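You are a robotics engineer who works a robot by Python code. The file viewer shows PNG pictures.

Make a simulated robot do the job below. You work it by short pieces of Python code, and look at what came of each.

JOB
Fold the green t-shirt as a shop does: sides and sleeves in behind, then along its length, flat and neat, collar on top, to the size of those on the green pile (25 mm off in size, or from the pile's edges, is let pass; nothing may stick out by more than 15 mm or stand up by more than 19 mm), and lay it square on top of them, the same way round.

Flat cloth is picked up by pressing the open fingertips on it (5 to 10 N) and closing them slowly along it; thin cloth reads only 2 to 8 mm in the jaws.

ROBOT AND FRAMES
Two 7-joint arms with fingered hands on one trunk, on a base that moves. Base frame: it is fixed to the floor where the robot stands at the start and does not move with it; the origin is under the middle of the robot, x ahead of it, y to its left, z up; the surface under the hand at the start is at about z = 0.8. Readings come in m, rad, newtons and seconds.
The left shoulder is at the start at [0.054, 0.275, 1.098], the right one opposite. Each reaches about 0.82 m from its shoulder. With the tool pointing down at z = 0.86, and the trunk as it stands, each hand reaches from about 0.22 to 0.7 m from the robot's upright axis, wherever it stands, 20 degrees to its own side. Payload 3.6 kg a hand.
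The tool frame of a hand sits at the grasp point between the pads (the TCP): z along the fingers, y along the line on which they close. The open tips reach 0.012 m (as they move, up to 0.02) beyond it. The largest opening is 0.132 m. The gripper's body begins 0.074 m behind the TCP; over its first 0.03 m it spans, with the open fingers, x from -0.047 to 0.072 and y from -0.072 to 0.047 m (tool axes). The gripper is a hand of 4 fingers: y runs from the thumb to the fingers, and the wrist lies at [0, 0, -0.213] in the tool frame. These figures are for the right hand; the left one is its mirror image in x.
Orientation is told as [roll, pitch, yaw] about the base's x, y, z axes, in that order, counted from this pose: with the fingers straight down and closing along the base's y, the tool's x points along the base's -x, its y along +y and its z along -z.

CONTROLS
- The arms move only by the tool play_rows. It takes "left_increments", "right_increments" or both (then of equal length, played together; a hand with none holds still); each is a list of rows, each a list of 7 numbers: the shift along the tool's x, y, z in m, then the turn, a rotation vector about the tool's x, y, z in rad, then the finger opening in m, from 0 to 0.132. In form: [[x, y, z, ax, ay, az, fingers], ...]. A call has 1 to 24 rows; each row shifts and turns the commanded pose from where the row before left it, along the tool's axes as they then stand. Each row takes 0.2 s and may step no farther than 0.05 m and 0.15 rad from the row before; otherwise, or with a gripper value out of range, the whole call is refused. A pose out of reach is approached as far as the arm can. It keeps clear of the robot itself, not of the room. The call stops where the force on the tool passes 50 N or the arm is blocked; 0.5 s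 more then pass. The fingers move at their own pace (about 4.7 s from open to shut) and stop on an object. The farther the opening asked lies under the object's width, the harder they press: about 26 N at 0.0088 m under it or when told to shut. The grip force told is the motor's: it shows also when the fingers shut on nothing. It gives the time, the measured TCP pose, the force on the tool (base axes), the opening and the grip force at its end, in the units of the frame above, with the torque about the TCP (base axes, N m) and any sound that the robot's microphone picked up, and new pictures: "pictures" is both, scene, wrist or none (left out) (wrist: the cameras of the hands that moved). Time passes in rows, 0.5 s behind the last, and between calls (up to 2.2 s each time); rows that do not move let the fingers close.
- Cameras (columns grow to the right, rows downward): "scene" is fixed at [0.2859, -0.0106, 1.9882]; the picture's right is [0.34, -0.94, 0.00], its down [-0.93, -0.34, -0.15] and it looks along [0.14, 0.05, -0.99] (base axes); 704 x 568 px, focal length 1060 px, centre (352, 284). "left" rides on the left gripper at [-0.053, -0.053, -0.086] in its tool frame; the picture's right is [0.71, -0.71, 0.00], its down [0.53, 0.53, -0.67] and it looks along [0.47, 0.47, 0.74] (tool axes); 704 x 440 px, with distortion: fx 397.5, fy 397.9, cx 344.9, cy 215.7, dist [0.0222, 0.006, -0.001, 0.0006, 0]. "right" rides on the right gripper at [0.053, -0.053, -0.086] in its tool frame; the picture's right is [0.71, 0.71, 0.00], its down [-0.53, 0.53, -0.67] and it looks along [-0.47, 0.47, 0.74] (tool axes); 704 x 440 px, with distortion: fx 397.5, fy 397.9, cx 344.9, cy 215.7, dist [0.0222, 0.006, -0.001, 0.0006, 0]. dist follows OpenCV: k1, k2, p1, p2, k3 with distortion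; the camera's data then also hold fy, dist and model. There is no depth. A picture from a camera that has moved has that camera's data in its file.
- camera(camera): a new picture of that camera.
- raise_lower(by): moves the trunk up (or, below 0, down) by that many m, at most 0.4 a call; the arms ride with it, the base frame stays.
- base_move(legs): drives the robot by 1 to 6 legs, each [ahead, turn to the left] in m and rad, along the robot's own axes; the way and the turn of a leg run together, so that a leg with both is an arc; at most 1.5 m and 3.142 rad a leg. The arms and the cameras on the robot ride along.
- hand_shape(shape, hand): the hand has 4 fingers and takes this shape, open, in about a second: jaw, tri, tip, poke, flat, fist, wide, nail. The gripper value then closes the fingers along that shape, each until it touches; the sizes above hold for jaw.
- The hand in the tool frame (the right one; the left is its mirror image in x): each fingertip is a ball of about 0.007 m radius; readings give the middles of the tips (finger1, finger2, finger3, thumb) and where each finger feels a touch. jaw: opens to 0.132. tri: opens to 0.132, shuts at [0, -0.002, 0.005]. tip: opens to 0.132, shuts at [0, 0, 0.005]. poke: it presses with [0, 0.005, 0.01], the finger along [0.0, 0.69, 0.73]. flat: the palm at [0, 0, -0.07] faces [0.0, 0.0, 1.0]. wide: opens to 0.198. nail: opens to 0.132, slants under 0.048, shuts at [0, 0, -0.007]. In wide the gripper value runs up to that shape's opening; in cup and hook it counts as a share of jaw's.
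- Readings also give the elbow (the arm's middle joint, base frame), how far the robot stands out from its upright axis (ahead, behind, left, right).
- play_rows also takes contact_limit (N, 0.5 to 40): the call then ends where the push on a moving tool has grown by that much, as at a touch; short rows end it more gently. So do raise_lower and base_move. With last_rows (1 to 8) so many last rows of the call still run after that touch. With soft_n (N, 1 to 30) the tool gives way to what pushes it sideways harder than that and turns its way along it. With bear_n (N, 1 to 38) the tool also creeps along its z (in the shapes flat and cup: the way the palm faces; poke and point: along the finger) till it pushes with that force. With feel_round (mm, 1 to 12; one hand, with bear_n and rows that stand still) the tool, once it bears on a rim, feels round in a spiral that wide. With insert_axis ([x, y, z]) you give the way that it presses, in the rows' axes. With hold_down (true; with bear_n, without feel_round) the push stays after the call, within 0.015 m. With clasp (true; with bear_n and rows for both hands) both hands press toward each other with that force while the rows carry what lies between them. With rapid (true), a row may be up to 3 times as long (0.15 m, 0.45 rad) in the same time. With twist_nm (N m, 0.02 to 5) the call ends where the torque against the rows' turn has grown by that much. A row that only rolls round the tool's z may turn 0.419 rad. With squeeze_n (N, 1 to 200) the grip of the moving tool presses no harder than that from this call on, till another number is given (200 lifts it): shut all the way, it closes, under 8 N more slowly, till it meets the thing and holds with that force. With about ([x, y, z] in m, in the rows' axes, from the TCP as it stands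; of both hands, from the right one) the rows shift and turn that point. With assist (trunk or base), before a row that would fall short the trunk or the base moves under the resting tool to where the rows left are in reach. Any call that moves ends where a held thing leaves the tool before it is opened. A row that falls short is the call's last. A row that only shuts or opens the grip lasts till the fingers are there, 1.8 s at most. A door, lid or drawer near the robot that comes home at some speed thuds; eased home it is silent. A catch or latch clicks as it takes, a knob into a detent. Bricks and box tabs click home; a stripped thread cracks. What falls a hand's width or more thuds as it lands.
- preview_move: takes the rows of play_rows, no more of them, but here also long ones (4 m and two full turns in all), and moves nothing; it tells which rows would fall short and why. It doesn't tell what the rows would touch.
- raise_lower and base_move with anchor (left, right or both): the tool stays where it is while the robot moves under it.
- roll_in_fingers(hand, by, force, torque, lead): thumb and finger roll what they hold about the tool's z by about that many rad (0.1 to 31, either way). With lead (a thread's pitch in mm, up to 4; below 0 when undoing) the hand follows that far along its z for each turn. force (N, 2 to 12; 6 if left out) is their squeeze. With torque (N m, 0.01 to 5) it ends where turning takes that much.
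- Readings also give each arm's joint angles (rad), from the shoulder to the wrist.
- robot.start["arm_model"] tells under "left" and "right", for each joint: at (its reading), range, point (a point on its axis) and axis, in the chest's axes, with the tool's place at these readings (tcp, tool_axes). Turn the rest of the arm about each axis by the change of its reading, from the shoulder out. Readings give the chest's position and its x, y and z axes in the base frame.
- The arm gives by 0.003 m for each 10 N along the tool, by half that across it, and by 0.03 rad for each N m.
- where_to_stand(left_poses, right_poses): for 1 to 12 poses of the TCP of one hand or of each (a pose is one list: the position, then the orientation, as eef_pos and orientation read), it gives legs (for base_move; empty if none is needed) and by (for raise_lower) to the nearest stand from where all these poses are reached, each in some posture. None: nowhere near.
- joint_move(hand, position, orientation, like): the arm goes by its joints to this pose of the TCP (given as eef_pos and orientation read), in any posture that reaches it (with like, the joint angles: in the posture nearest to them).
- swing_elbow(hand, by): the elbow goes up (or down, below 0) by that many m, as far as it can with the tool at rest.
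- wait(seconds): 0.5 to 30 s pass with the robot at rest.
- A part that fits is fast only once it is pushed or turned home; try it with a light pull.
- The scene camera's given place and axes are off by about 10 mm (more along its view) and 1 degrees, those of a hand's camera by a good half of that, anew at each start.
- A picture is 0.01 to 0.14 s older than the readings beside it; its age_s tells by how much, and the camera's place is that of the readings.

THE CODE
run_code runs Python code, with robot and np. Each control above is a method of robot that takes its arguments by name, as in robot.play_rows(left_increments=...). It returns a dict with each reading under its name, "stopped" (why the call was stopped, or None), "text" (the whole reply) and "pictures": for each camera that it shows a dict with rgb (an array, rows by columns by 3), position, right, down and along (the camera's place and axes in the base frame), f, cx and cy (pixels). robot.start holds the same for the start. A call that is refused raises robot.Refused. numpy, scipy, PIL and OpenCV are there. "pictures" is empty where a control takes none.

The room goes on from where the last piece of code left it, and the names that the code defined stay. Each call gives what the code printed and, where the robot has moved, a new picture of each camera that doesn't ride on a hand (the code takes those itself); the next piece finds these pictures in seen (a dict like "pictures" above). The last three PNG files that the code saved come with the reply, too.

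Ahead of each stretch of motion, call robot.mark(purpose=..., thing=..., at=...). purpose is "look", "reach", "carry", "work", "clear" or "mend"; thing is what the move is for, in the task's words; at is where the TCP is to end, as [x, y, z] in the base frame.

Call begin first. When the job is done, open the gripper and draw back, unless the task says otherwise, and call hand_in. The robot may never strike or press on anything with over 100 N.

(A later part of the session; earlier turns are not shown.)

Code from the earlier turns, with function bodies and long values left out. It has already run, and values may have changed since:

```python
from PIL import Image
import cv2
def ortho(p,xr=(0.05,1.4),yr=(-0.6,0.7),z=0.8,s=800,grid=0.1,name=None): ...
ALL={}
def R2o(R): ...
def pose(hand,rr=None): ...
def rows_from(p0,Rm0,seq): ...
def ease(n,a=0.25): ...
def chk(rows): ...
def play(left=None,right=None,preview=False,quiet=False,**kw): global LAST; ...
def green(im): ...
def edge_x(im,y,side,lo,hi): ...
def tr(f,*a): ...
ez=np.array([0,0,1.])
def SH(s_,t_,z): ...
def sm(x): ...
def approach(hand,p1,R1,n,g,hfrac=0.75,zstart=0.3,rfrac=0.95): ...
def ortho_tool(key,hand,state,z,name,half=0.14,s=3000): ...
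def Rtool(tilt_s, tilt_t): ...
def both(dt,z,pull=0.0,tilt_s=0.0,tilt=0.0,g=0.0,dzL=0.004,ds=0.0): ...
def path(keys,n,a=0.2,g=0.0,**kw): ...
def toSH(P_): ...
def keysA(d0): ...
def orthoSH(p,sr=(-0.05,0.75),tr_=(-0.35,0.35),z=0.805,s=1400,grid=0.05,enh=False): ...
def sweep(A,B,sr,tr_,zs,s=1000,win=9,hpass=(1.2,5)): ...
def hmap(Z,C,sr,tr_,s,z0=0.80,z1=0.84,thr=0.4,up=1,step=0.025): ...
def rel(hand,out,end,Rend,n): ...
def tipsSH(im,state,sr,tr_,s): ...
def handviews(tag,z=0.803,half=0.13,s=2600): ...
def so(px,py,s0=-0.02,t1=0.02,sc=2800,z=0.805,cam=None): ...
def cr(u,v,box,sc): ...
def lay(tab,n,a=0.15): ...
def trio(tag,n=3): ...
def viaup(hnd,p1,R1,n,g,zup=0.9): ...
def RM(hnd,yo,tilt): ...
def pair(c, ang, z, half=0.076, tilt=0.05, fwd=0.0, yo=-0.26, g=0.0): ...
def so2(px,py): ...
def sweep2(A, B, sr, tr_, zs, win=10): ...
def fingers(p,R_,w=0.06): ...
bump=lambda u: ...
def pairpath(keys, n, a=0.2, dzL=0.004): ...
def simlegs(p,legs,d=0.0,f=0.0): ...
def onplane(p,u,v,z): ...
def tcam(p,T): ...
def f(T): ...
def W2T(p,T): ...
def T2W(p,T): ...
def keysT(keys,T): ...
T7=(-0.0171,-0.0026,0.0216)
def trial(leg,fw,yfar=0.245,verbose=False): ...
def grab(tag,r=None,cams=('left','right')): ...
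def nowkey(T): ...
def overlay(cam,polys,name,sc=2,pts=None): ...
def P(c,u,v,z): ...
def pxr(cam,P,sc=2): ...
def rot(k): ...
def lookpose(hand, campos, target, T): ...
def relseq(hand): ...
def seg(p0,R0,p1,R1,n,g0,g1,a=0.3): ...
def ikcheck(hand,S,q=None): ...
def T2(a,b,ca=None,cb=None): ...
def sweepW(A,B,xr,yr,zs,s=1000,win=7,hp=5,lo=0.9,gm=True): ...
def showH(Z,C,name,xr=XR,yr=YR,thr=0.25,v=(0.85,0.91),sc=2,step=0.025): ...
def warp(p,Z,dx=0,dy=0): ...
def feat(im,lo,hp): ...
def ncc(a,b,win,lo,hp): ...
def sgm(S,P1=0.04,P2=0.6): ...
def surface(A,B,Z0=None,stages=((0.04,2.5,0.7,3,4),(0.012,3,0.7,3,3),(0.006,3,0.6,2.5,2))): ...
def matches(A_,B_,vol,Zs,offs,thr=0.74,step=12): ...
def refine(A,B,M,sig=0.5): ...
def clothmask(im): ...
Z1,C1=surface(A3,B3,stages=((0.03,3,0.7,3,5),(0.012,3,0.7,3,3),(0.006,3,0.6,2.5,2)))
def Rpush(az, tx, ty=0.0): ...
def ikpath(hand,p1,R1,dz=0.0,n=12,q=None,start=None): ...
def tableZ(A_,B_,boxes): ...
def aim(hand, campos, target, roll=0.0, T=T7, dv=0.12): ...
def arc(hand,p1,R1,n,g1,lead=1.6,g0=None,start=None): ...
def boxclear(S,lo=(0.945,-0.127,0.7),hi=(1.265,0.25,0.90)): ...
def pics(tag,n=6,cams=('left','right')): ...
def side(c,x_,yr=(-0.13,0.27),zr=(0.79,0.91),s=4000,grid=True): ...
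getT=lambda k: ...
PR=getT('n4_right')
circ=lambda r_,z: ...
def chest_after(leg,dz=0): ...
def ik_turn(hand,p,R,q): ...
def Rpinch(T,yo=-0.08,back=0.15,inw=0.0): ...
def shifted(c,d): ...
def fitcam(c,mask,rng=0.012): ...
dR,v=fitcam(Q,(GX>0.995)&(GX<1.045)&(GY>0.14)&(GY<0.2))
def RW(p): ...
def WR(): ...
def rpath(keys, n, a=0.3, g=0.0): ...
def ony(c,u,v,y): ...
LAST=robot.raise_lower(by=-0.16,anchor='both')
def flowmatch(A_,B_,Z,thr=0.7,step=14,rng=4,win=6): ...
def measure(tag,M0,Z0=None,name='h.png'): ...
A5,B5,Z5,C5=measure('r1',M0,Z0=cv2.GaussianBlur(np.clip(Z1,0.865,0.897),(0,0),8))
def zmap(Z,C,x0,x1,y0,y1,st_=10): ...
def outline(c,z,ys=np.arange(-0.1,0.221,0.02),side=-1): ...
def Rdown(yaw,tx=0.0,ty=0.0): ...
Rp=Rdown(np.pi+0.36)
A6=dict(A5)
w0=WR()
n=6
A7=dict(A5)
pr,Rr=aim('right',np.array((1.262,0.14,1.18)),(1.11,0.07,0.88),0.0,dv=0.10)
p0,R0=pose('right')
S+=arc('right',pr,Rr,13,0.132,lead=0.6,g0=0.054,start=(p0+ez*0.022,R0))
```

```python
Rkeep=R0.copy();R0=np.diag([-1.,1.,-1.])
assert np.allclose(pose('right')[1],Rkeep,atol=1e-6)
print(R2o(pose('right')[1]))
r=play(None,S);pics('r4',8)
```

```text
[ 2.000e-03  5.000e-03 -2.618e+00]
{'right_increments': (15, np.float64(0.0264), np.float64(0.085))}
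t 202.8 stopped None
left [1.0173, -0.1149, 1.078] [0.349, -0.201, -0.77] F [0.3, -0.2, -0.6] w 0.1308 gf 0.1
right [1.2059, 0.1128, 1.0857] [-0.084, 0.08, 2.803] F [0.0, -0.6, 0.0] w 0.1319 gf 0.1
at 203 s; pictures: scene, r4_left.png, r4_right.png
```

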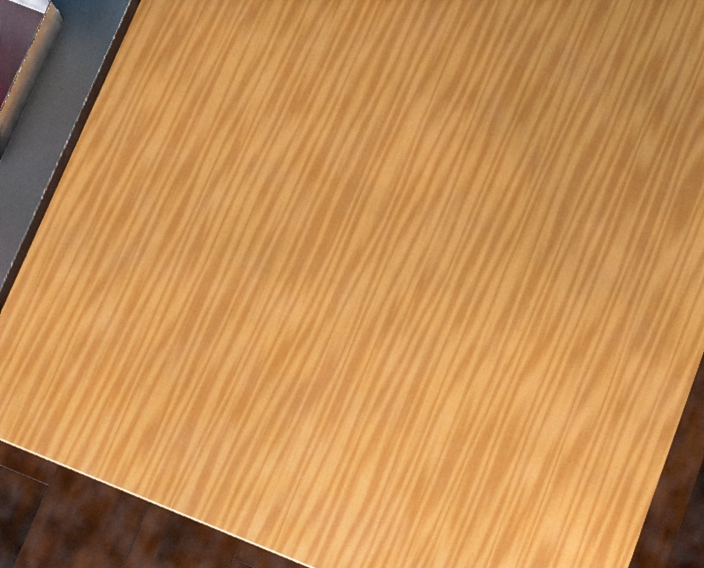

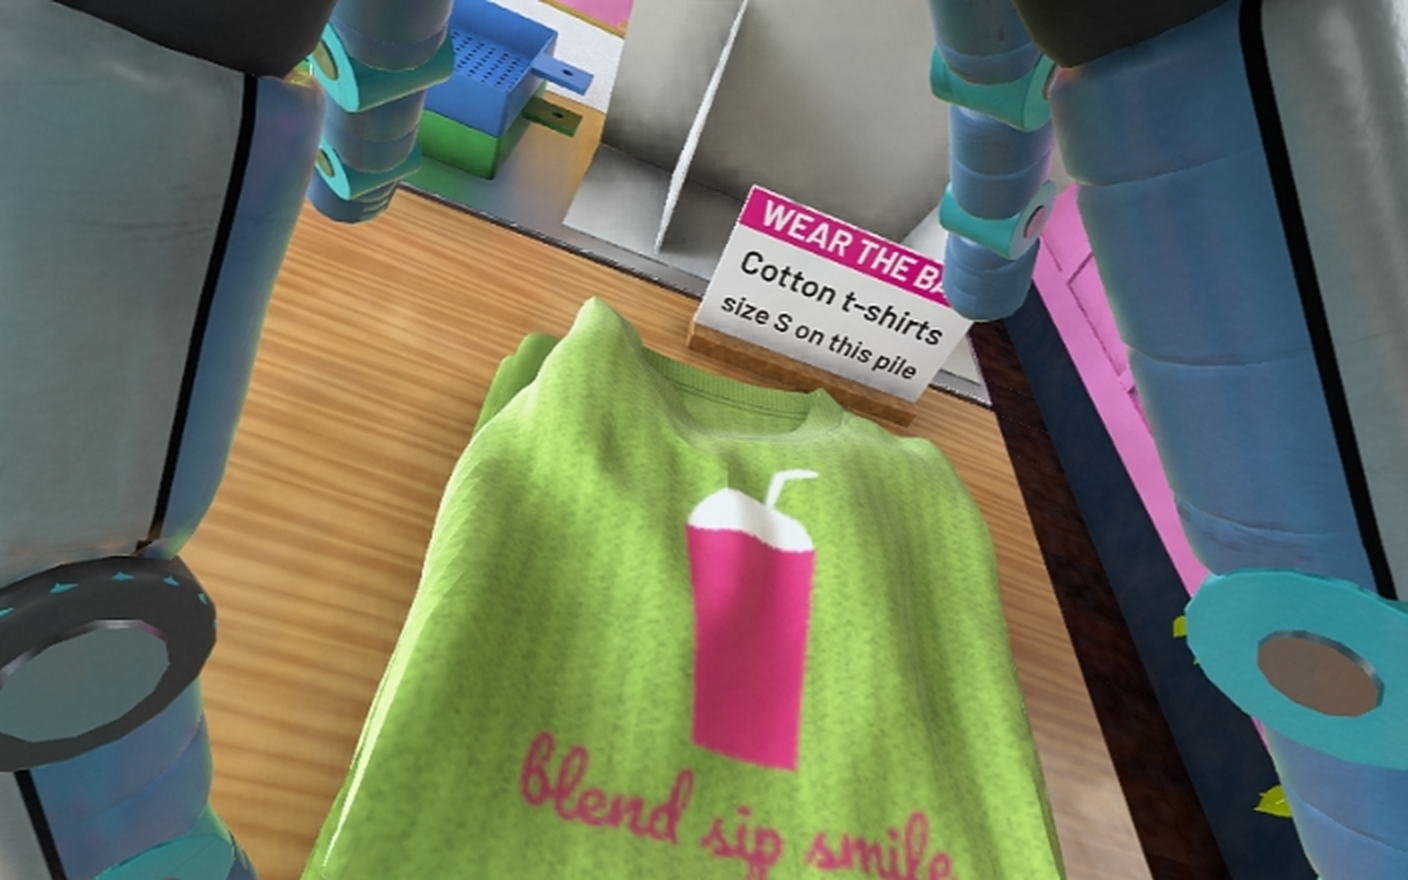

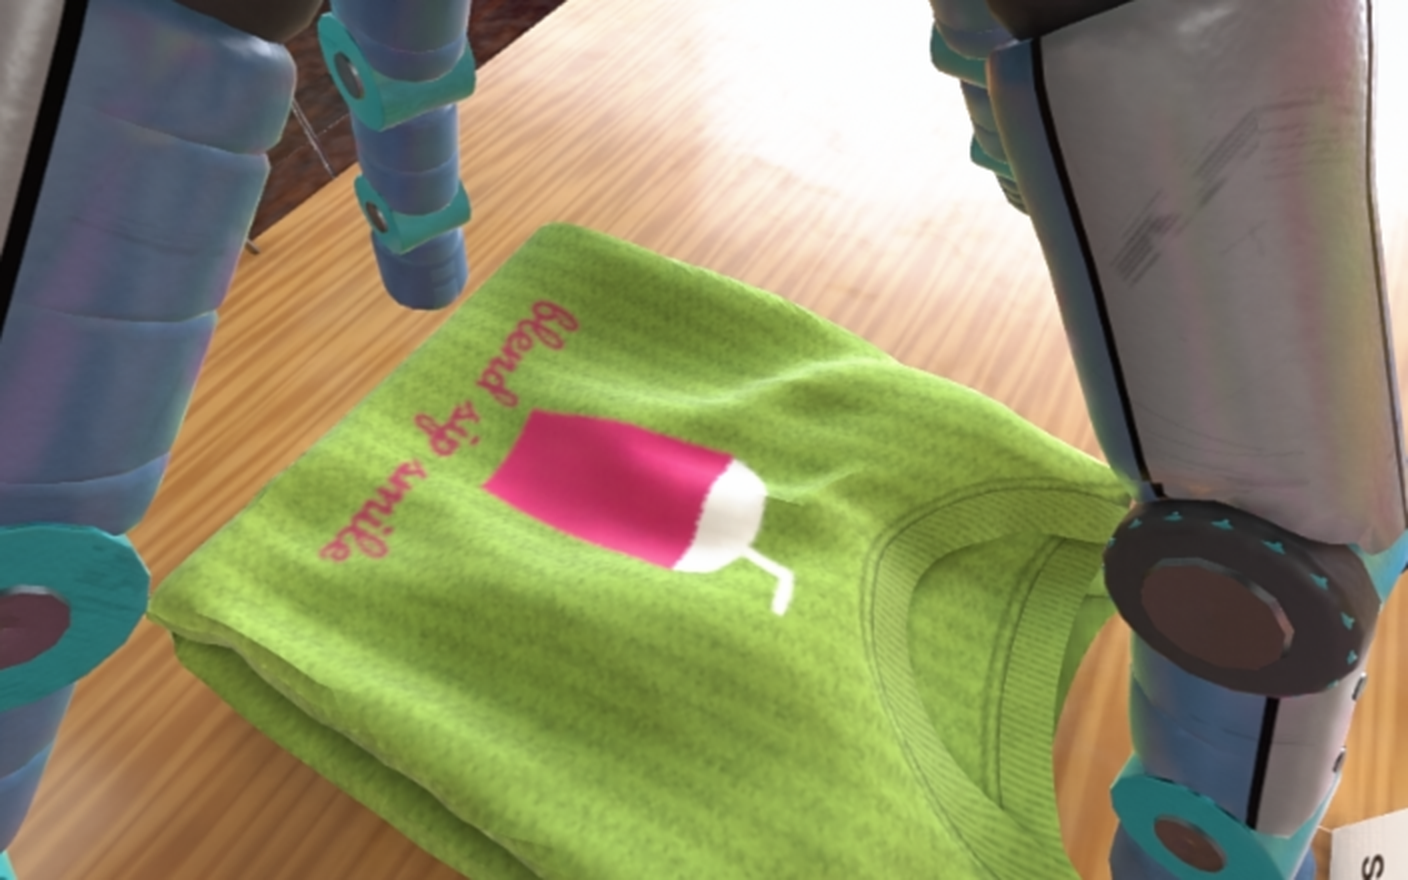

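```python
M0=[((693,743),(533,409)),((796,771),(483,487)),((687,525),(733,456)),((813,550),(672,568)),((816,474),(779,612)),((780,477),(787,575))]
Zi=cv2.GaussianBlur(np.clip(np.where(C5>0.5,Z5,Z1),0.862,0.898),(0,0),8)
A8,B8,Z8,C8=measure('r4',M0,Z0=Zi)
zmap(Z8,C8,970,1190,0,220)
print(outline(A8,0.87));print('right',outline(B8,0.865,side=1))
```

```text
[-0.0003  0.0001  0.0007  0.0002  0.0001  0.0001  0.0003  0.0009 -0.0001
  0.0003 -0.     -0.0001] rms mm 0.27
215 [ 0.0022 -0.     -0.0006 -0.0004  0.001   0.0005  0.0009 -0.0013 -0.0023
  0.0008  0.0002  0.0008] rms mm 0.09
205 [ 0.0033  0.0002 -0.0012 -0.0001  0.0011  0.0001  0.0013 -0.0022 -0.0031
  0.0008 -0.0003  0.0006] rms mm 0.07
205 [ 0.0031  0.     -0.0013 -0.0001  0.0011  0.0001  0.001  -0.0023 -0.0031
  0.0008 -0.0003  0.0007] rms mm 0.07
(0.87, 0.91) (0.05, 0.25) 0.794 0.61
(0.93, 1.03) (0.33, 0.39) 0.816 0.36
        220  210  200  190  180  170  160  150  140  130  120  110  100   90   80   70   60   50   40   30   20   10    0
1190      .    .   74   78    .   82   85   86   86   86   86   86   86   87   87   86   84   82   81   79   79   79   79
1180     64   65   65   71   76   81   84   86   87   88   88   89   90   91   92   92   91   90   88    .   88   87   86
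1170     60   60   63   69   74   79   84   87   88   89   91   92   93   94   95   95   94   93   93   92   90   89   87
1160     56   58   60    .   71   78   83   87   90   92   93   95   96   96   96   95   94   93   91   90   87   86   85
1150     56   56   56   59   65    .   81   85   90   92   95   95   96   96   95   94   93   91   88   85   82   81   80
1140     56   55   56   57   63    .    .   84   88   91   93   94   94   93   91   89   87   85   82   79   77   75   74
1130     56   55   55   56   58    .    .    .   86   90   91   91   90   88   86   84   82   80   78   76   73   71   70
1120     55   55   56   56   57   60    .    .   85   87   88   88   86   85   84   82   80   77   75   74   72   71   70
1110     56   55   55   56   57   59    .    .   84   85   86   86   85   84   84   84   84    .   79   76   74   73   72
1100     56   55   55   56   58   62    .    .   82   84   85   86   87   87   86   87   87   85   83   80   76   77   75
1090     56   55   55   56   60   61    .    .   81   82   86   90   91   90   88   86   85   85   83   83   83   82   80
1080     57   55   55   56   59   62   64    .    .   81   85   90   89   85   83   82   82   82   83   83   84   84   83
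1070     55   55   55   56   60   66   69    .   77   81   84   88   83   83   83   83   83   84   84   84   84   84   83
1060     55   55   59    .   63   65   76   79   81   84   88   87   85   85   85   85   86   87   87   85   83   81   79
1050      .    .   63    .   65    .   82   83   85   87   88   87   86   86   86   87   89   86   83   80   77   76   75
1040      .    .    .    .    .   86   86   87   88   89   90   88   87   86   87   88   87   82   77   75   73   72   72
1030      .    .   83   87   88   89   90   90   90   91   91   89   88   89   89   89   84   77   74   73   72   72   72
1020     64    .   87   90   92   93   93   93   93   93   92   91   92   92   90   86   79   75   73   73   73   73   74
1010     77   80   86   88   92   94   94   93   93   93   92   92   92   90   86   80   76   75   75   76   77   78   79
1000     78   79   81   83   86   89   91   92   92   91   91   91   89   85   79   76   76   77   79   81   83   84   85
990      .    .   55    .   80   84   86   86   85   85    .    .   80   78   77   77   78   81   83   86   88   90   91
980     72   68   58   53   66    .    .    .   76   76    .   74   75   76   77   79   81   84   87   88   90   91   92
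970     76   79   77   63   54   57   59   61   62   62   61   64   69   72   75   77   80   82   83   83   85   85   86
[966, 967, 968, 968, 969, 969, 968, 967, 965, 967, 968, 968, 968, 971, 976, 1001, 1001]
right [1246, 1249, 1253, 1255, 1257, 1258, 1260, 1261, 1258, 1249, 1240, 1231, 1221, 1212, 1202, 1193, 1183]
at 203 s; pictures: h.png, w.png
```

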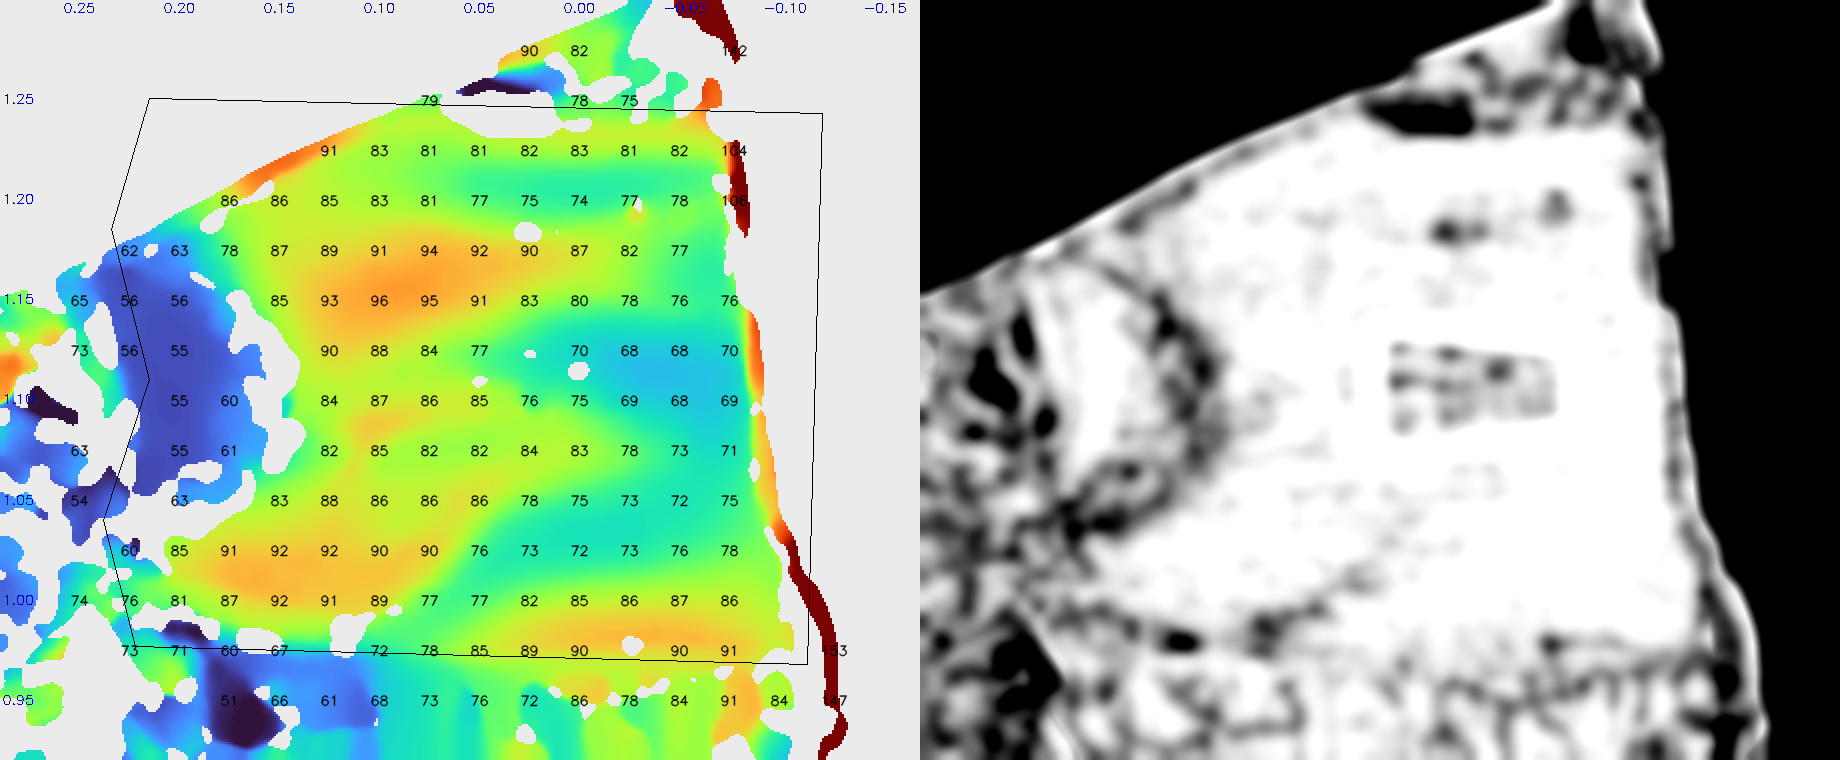

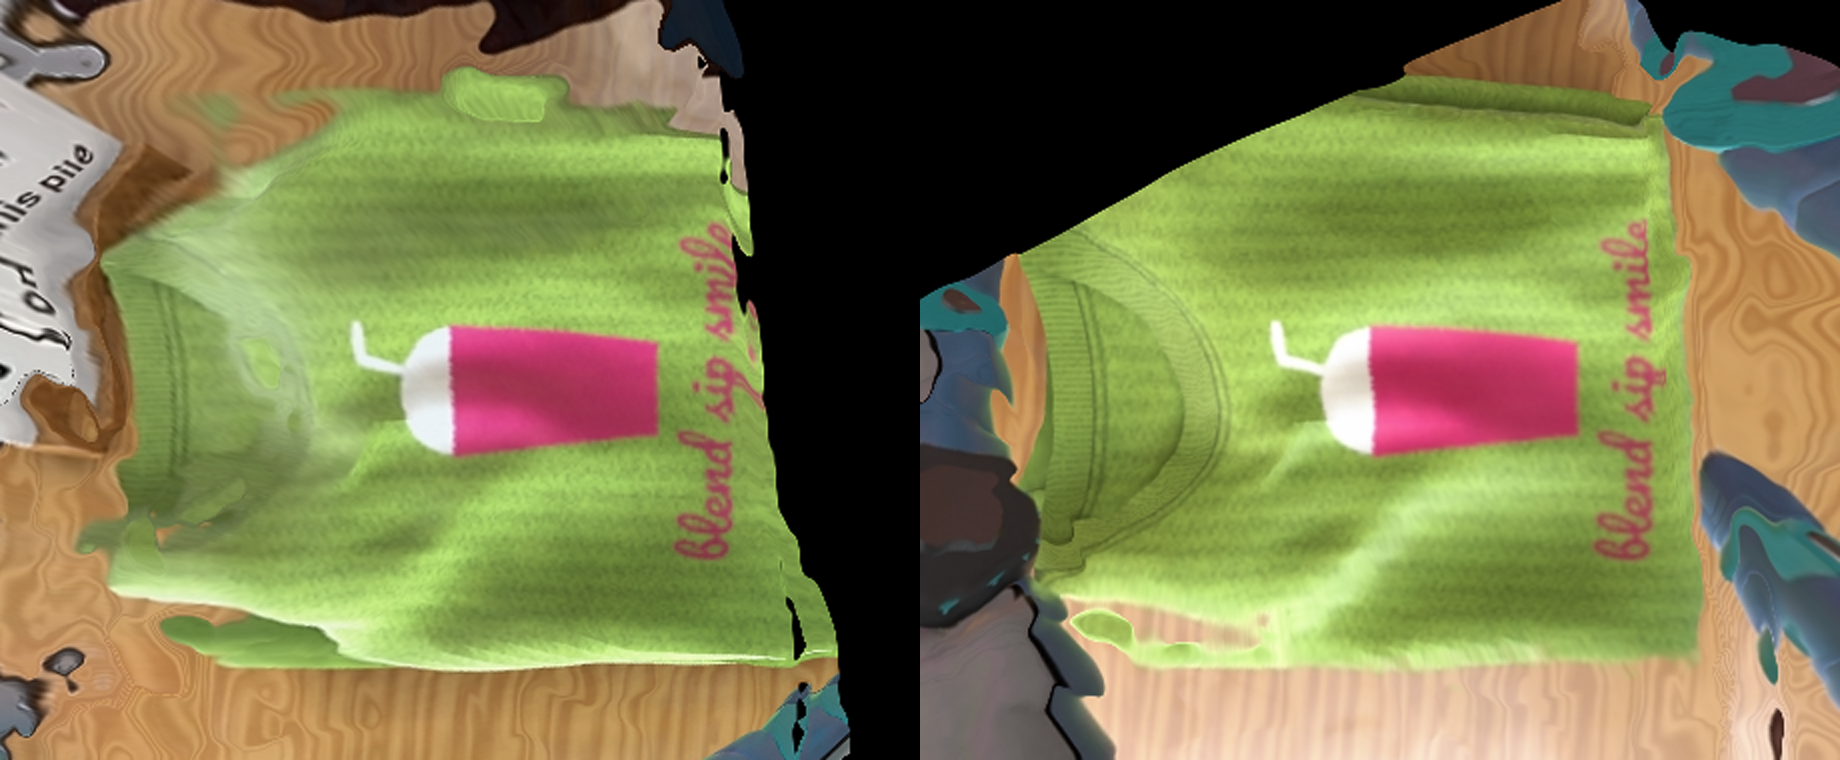

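```python
Rq=Rdown(np.pi-0.03,tx=-0.55);print(Rq[:,2].round(2))
ppre=RW([1.285,0.06,0.868])
S=arc('right',ppre,Rq,13,0.065,lead=2.2)
ikcheck('right',S);print(boxclear(S,hi=(1.263,0.25,0.897)))
print(min((fingers(*s_)[:,2]).min() for s_ in S))
robot.mark(purpose='reach',thing='right edge of the lower half of the green t-shirt',at=[float(v) for v in ppre])
r=play(None,S);pics('s1',4);print(WR().round(4))
pR,RR=pose('right')
for t in LAST['right_fingertips']: print((T2W(pR+RR@np.array(t),T7)+dR).round(4))
```

```text
[-0.52 -0.01 -0.85]
right err 0.0 0.0 margin 0.25 dq 0.15 q [ 1.74  2.08 -2.22  1.96 -0.85  0.81  0.26] elbow [ 1.53 -0.16  1.19]
[0.177 0.174 0.166 0.153 0.136 0.116 0.094 0.071 0.046 0.024 0.019 0.02
 0.021]
0.8253971096756385
{'right_increments': (13, np.float64(0.0284), np.float64(0.071))}
t 205.9 stopped None
left [1.0173, -0.1149, 1.0781] [0.349, -0.199, -0.77] F [0.1, 0.1, -0.5] w 0.1308 gf 0.1
right [1.2901, 0.0577, 0.8684] [0.019, -0.546, 3.121] F [-0.2, -0.5, 1.2] w 0.0636 gf 0.1
[1.2861 0.0604 0.8679]
[1.3699 0.0573 0.8244]
[1.2827 0.0219 0.8637]
[1.2109 0.0626 0.9211]
[1.2852 0.0999 0.8625]
at 206 s; pictures: scene, s1_left.png, s1_right.png
```

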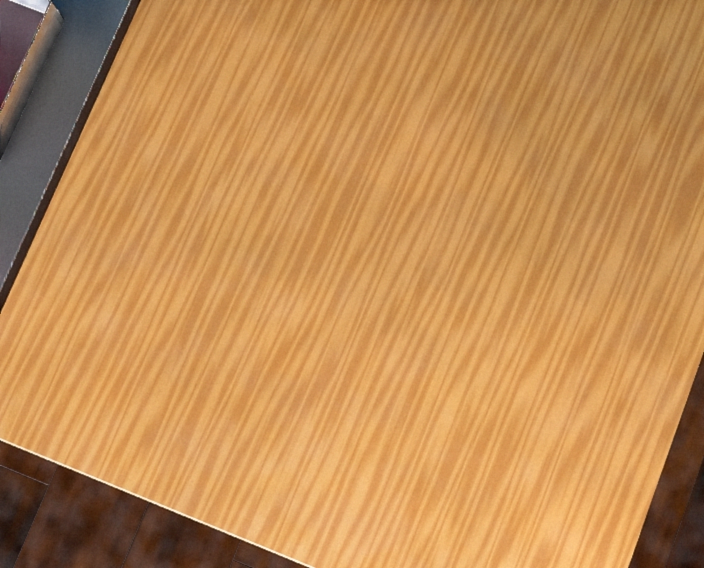

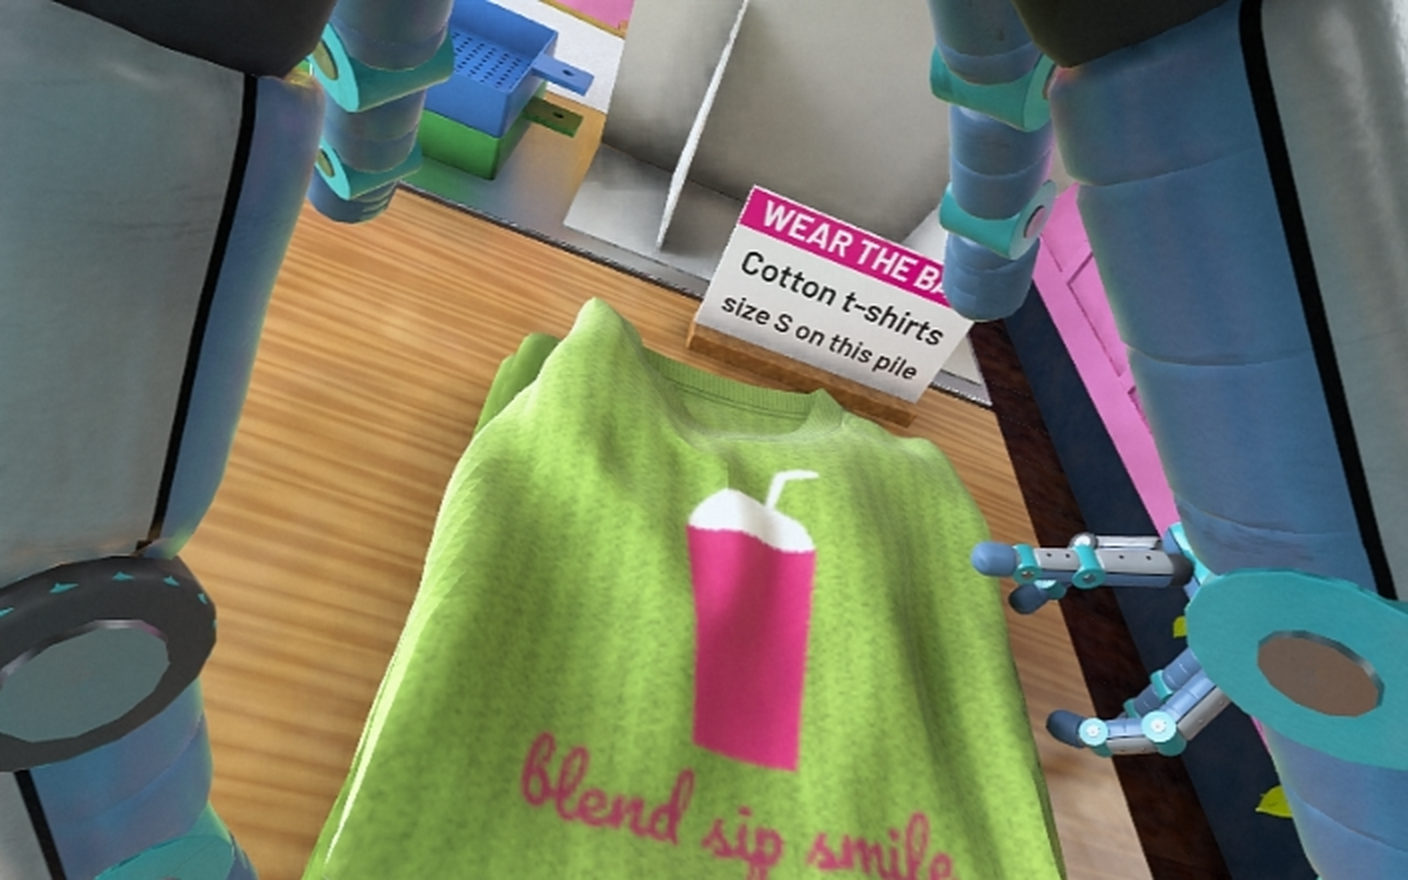

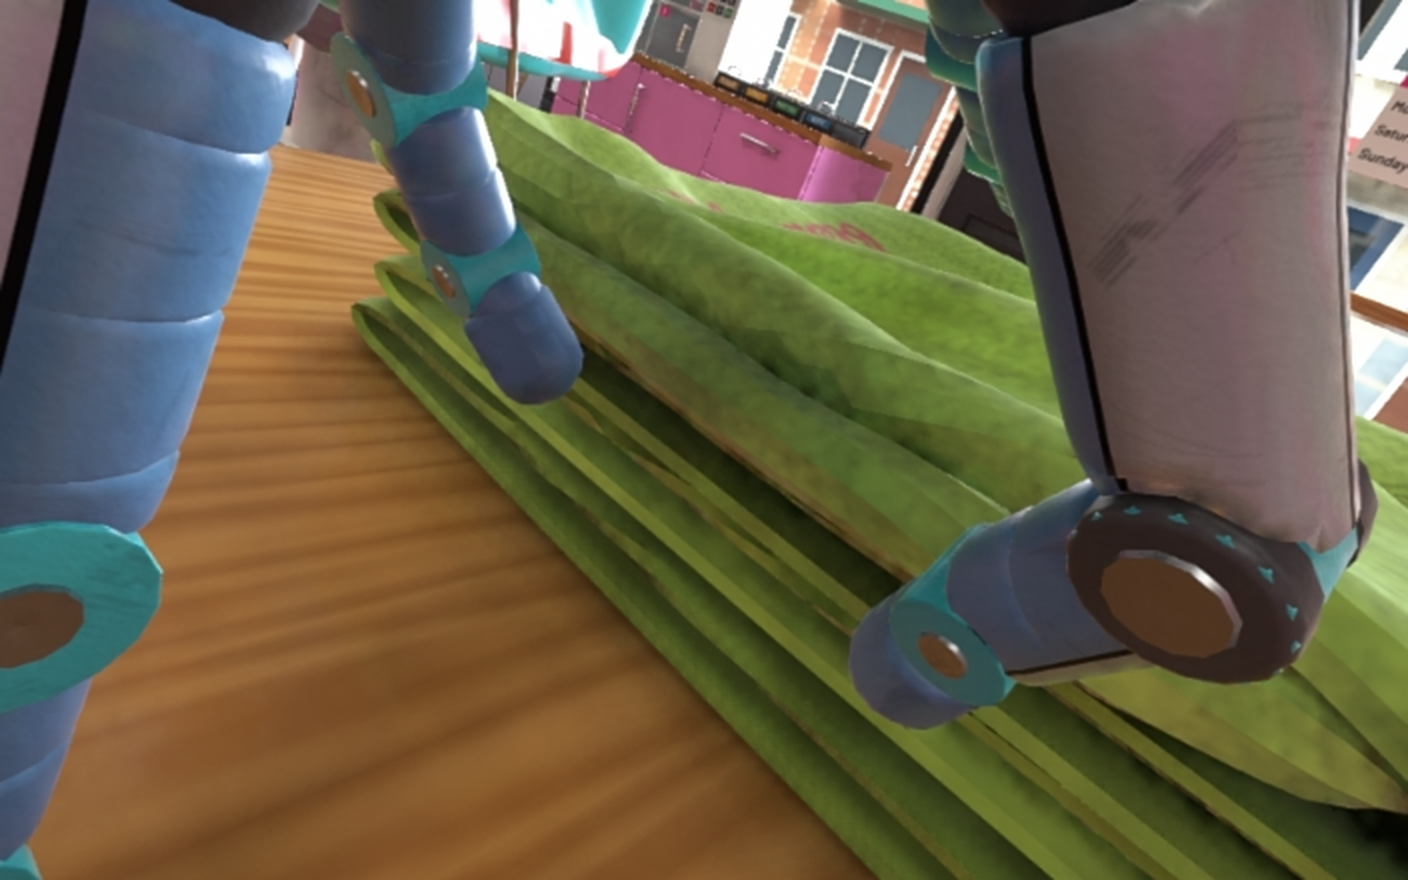

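```python
Sx=shifted(getT('s1_right'),dR);print(Sx['position'].round(3))
Image.fromarray(np.vstack([side(Sx,1.245),side(PR,1.245)])).save('sides.png')
tl=[T2W(pR+RR@np.array(t),T7)+dR for t in LAST['right_fingertips']]
overlay(Sx,[([tl[1],tl[1]-[0.022,0,0]],(255,0,0)),([tl[3],tl[3]-[0.022,0,0]],(255,0,0)),([tl[1]-[0.022,0.05,0],tl[3]-[0.022,-0.03,0]],(255,255,0)),([tl[1]-[0.036,0.05,0.007],tl[3]-[0.036,-0.03,0.007]],(0,255,255))],'ov.png')
print('left cam sees tips at',[pxr(A8,t).round() for t in tl])
```

```text
[1.378 0.114 0.913]
left cam sees tips at [array([1121.,  723.]), array([1059.,  716.]), array([984., 550.]), array([1020.,  594.])]
at 206 s; pictures: sides.png, ov.png
```

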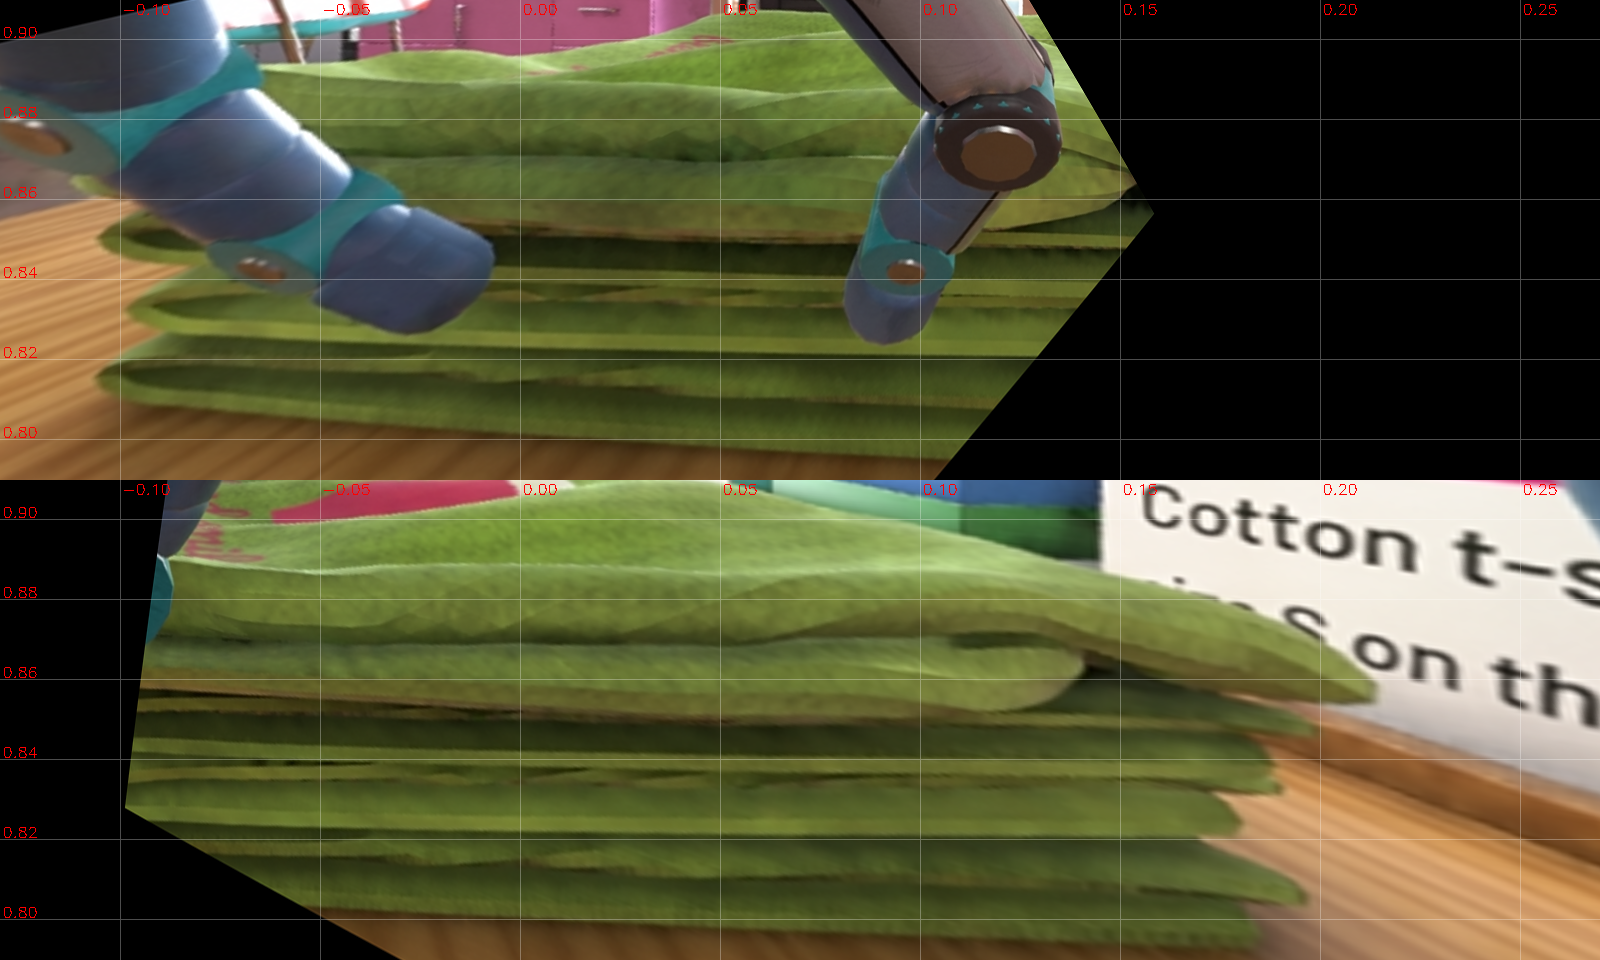

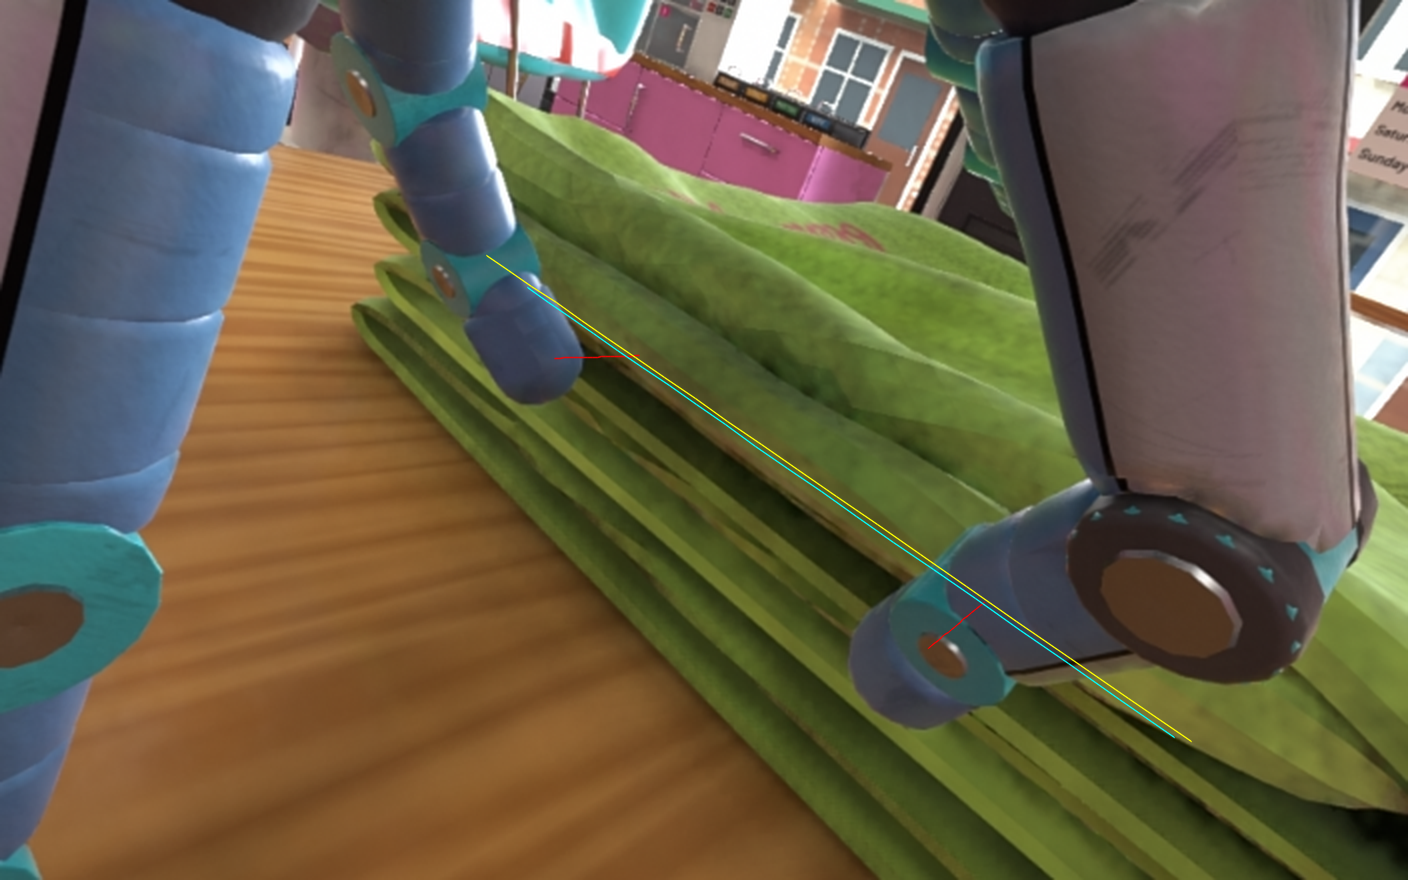

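```python
w0=WR();n=6
S=[(RW(w0+(np.array([1.250,0.058,0.8695])-w0)*u),Rq,0.065) for u in ease(n,0.3)]
robot.mark(purpose='work',thing='push the lower half of the green t-shirt flush with the pile',at=[float(v) for v in S[-1][0]])
r=play(None,S,contact_limit=5,pictures='wrist');grab('s2',r,cams=('right',));print(WR().round(4),[l for l in r['text'].split('\n') if 'touch' in l])
w1=WR()
S=[(RW(w1+(w0-w1)*u),Rq,0.065) for u in ease(5,0.3)]
robot.mark(purpose='clear',thing='green t-shirt',at=[float(v) for v in S[-1][0]])
r=play(None,S);pics('s3',4);print(WR().round(4))
```

```text
{'right_increments': (6, np.float64(0.0075), np.float64(0.004))}
t 208.0 stopped None
left [1.0175, -0.1151, 1.0781] [0.349, -0.199, -0.77] F [0.2, 0.0, -0.5] w 0.1308 gf 0.2
right [1.2533, 0.0539, 0.8698] [0.019, -0.546, 3.13] F [0.5, -0.6, 1.1] w 0.0643 gf 0.0
[1.2493 0.0572 0.8693] []
{'right_increments': (5, np.float64(0.0093), np.float64(0.008))}
t 209.3 stopped None
left [1.0175, -0.115, 1.0781] [0.349, -0.199, -0.77] F [0.1, 0.0, -0.6] w 0.1308 gf 0.0
right [1.2902, 0.0573, 0.8681] [0.016, -0.559, 3.123] F [-0.4, -0.7, 0.8] w 0.0643 gf 0.1
[1.2862 0.06   0.8676]
at 209 s; pictures: scene, s2_right.png, s3_left.png, s3_right.png
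```

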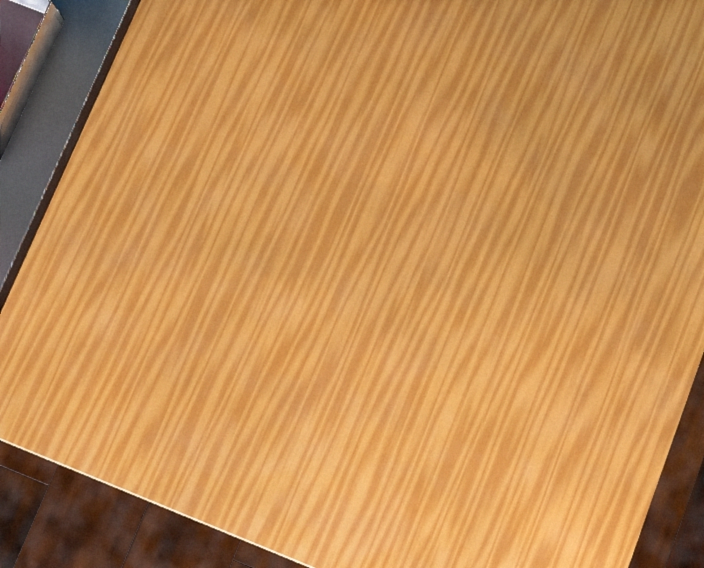

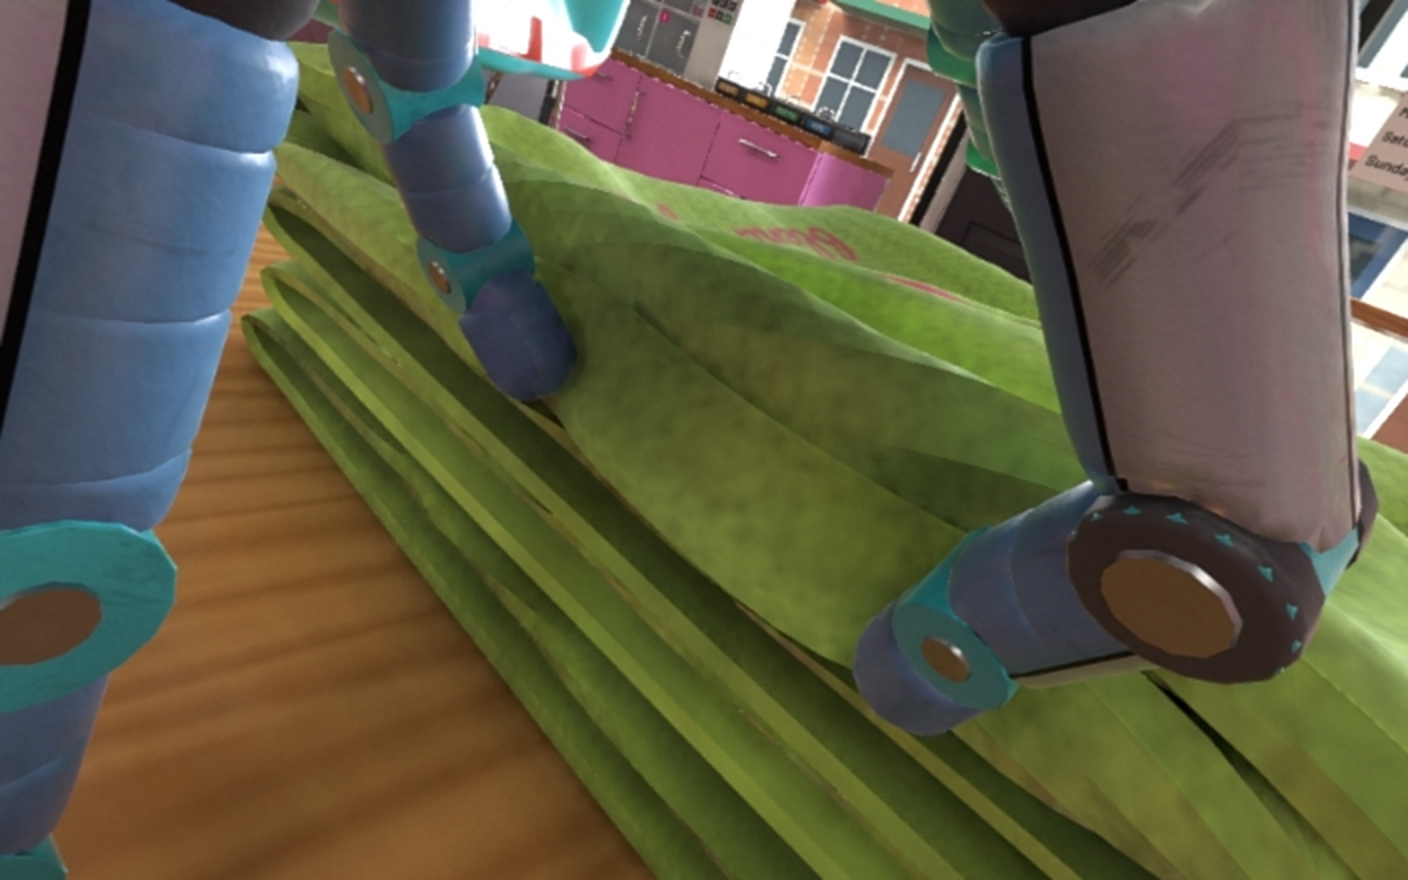

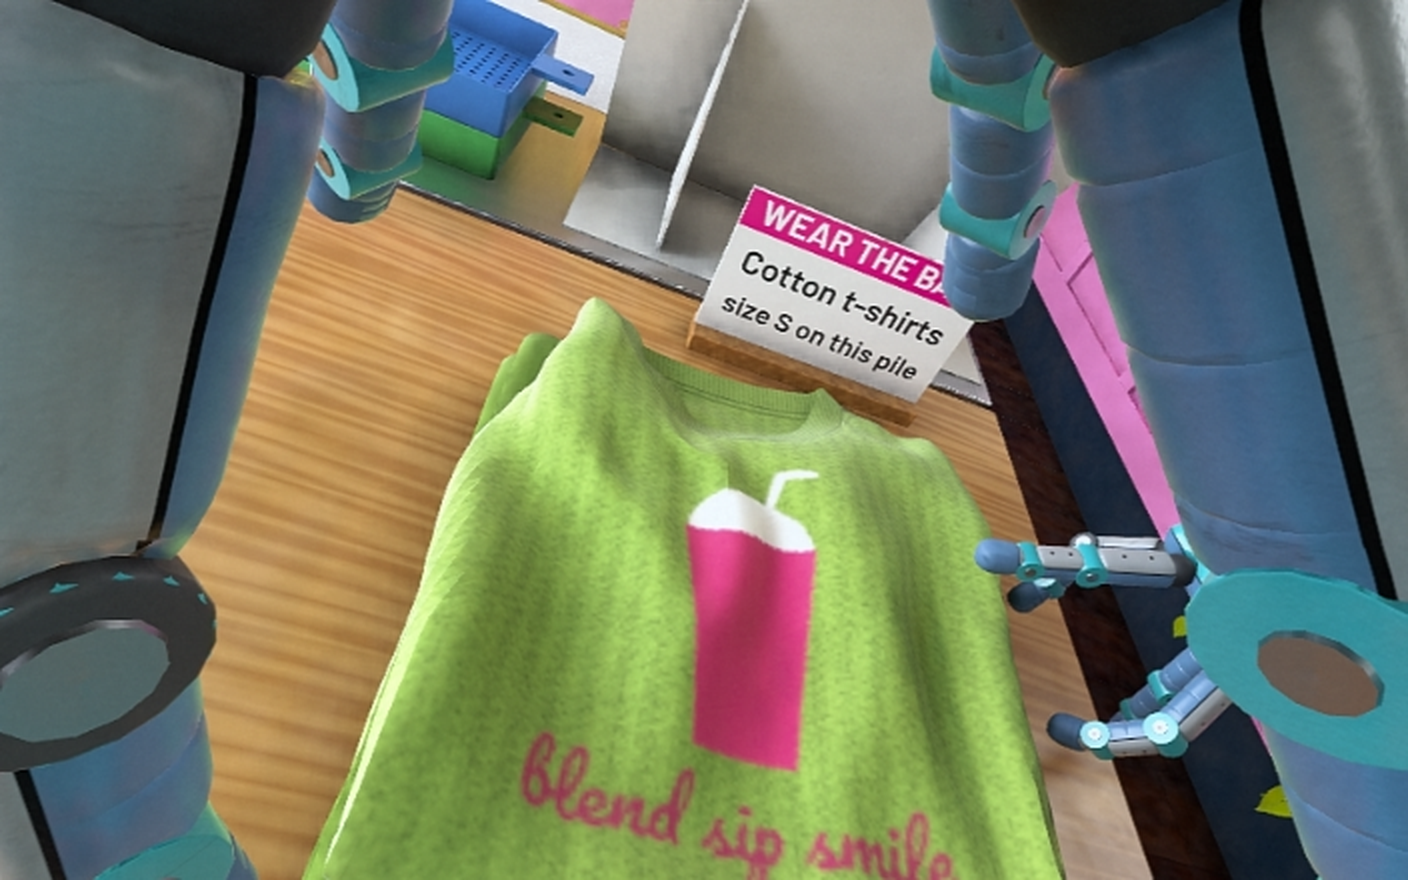

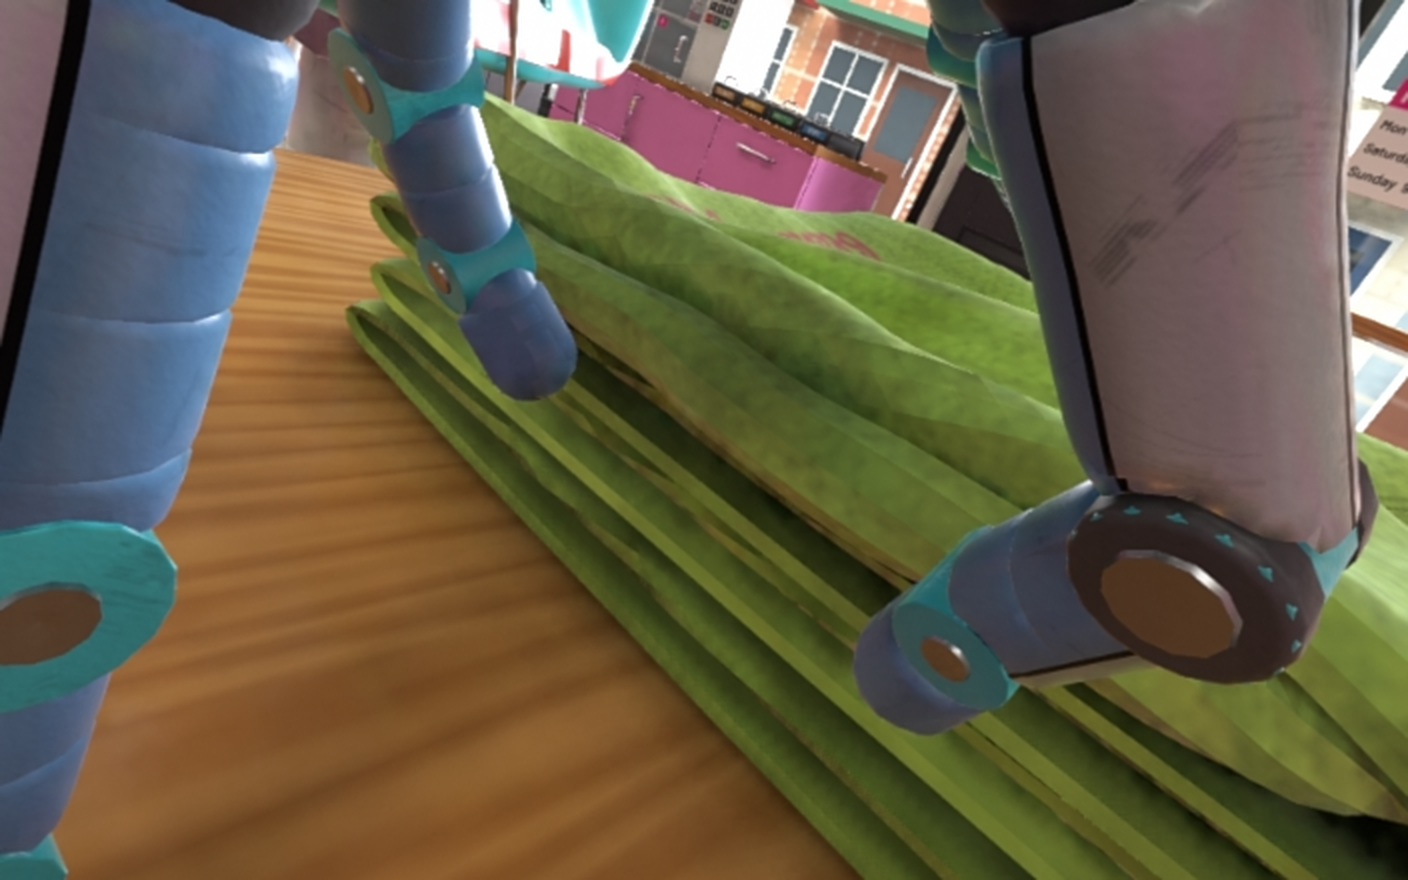

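```python
S3=shifted(getT('s3_right'),dR);S2c=shifted(getT('s2_right'),dR)
Image.fromarray(np.vstack([side(c,1.25,yr=(-0.1,0.17),zr=(0.83,0.905),s=5500) for c in(Sx,S3,S2c)])).save('sides.png')
a=ALL['s1_left']['rgb'][::-1,::-1][200:440,440:560];b=ALL['s3_left']['rgb'][::-1,::-1][200:440,440:560]
Image.fromarray(np.hstack([a,b,np.clip(128+(b.astype(int)-a)*4,0,255).astype('uint8')])).resize((1440,960),Image.BICUBIC).save('d.png')
```

```text
at 209 s; pictures: sides.png, d.png
```

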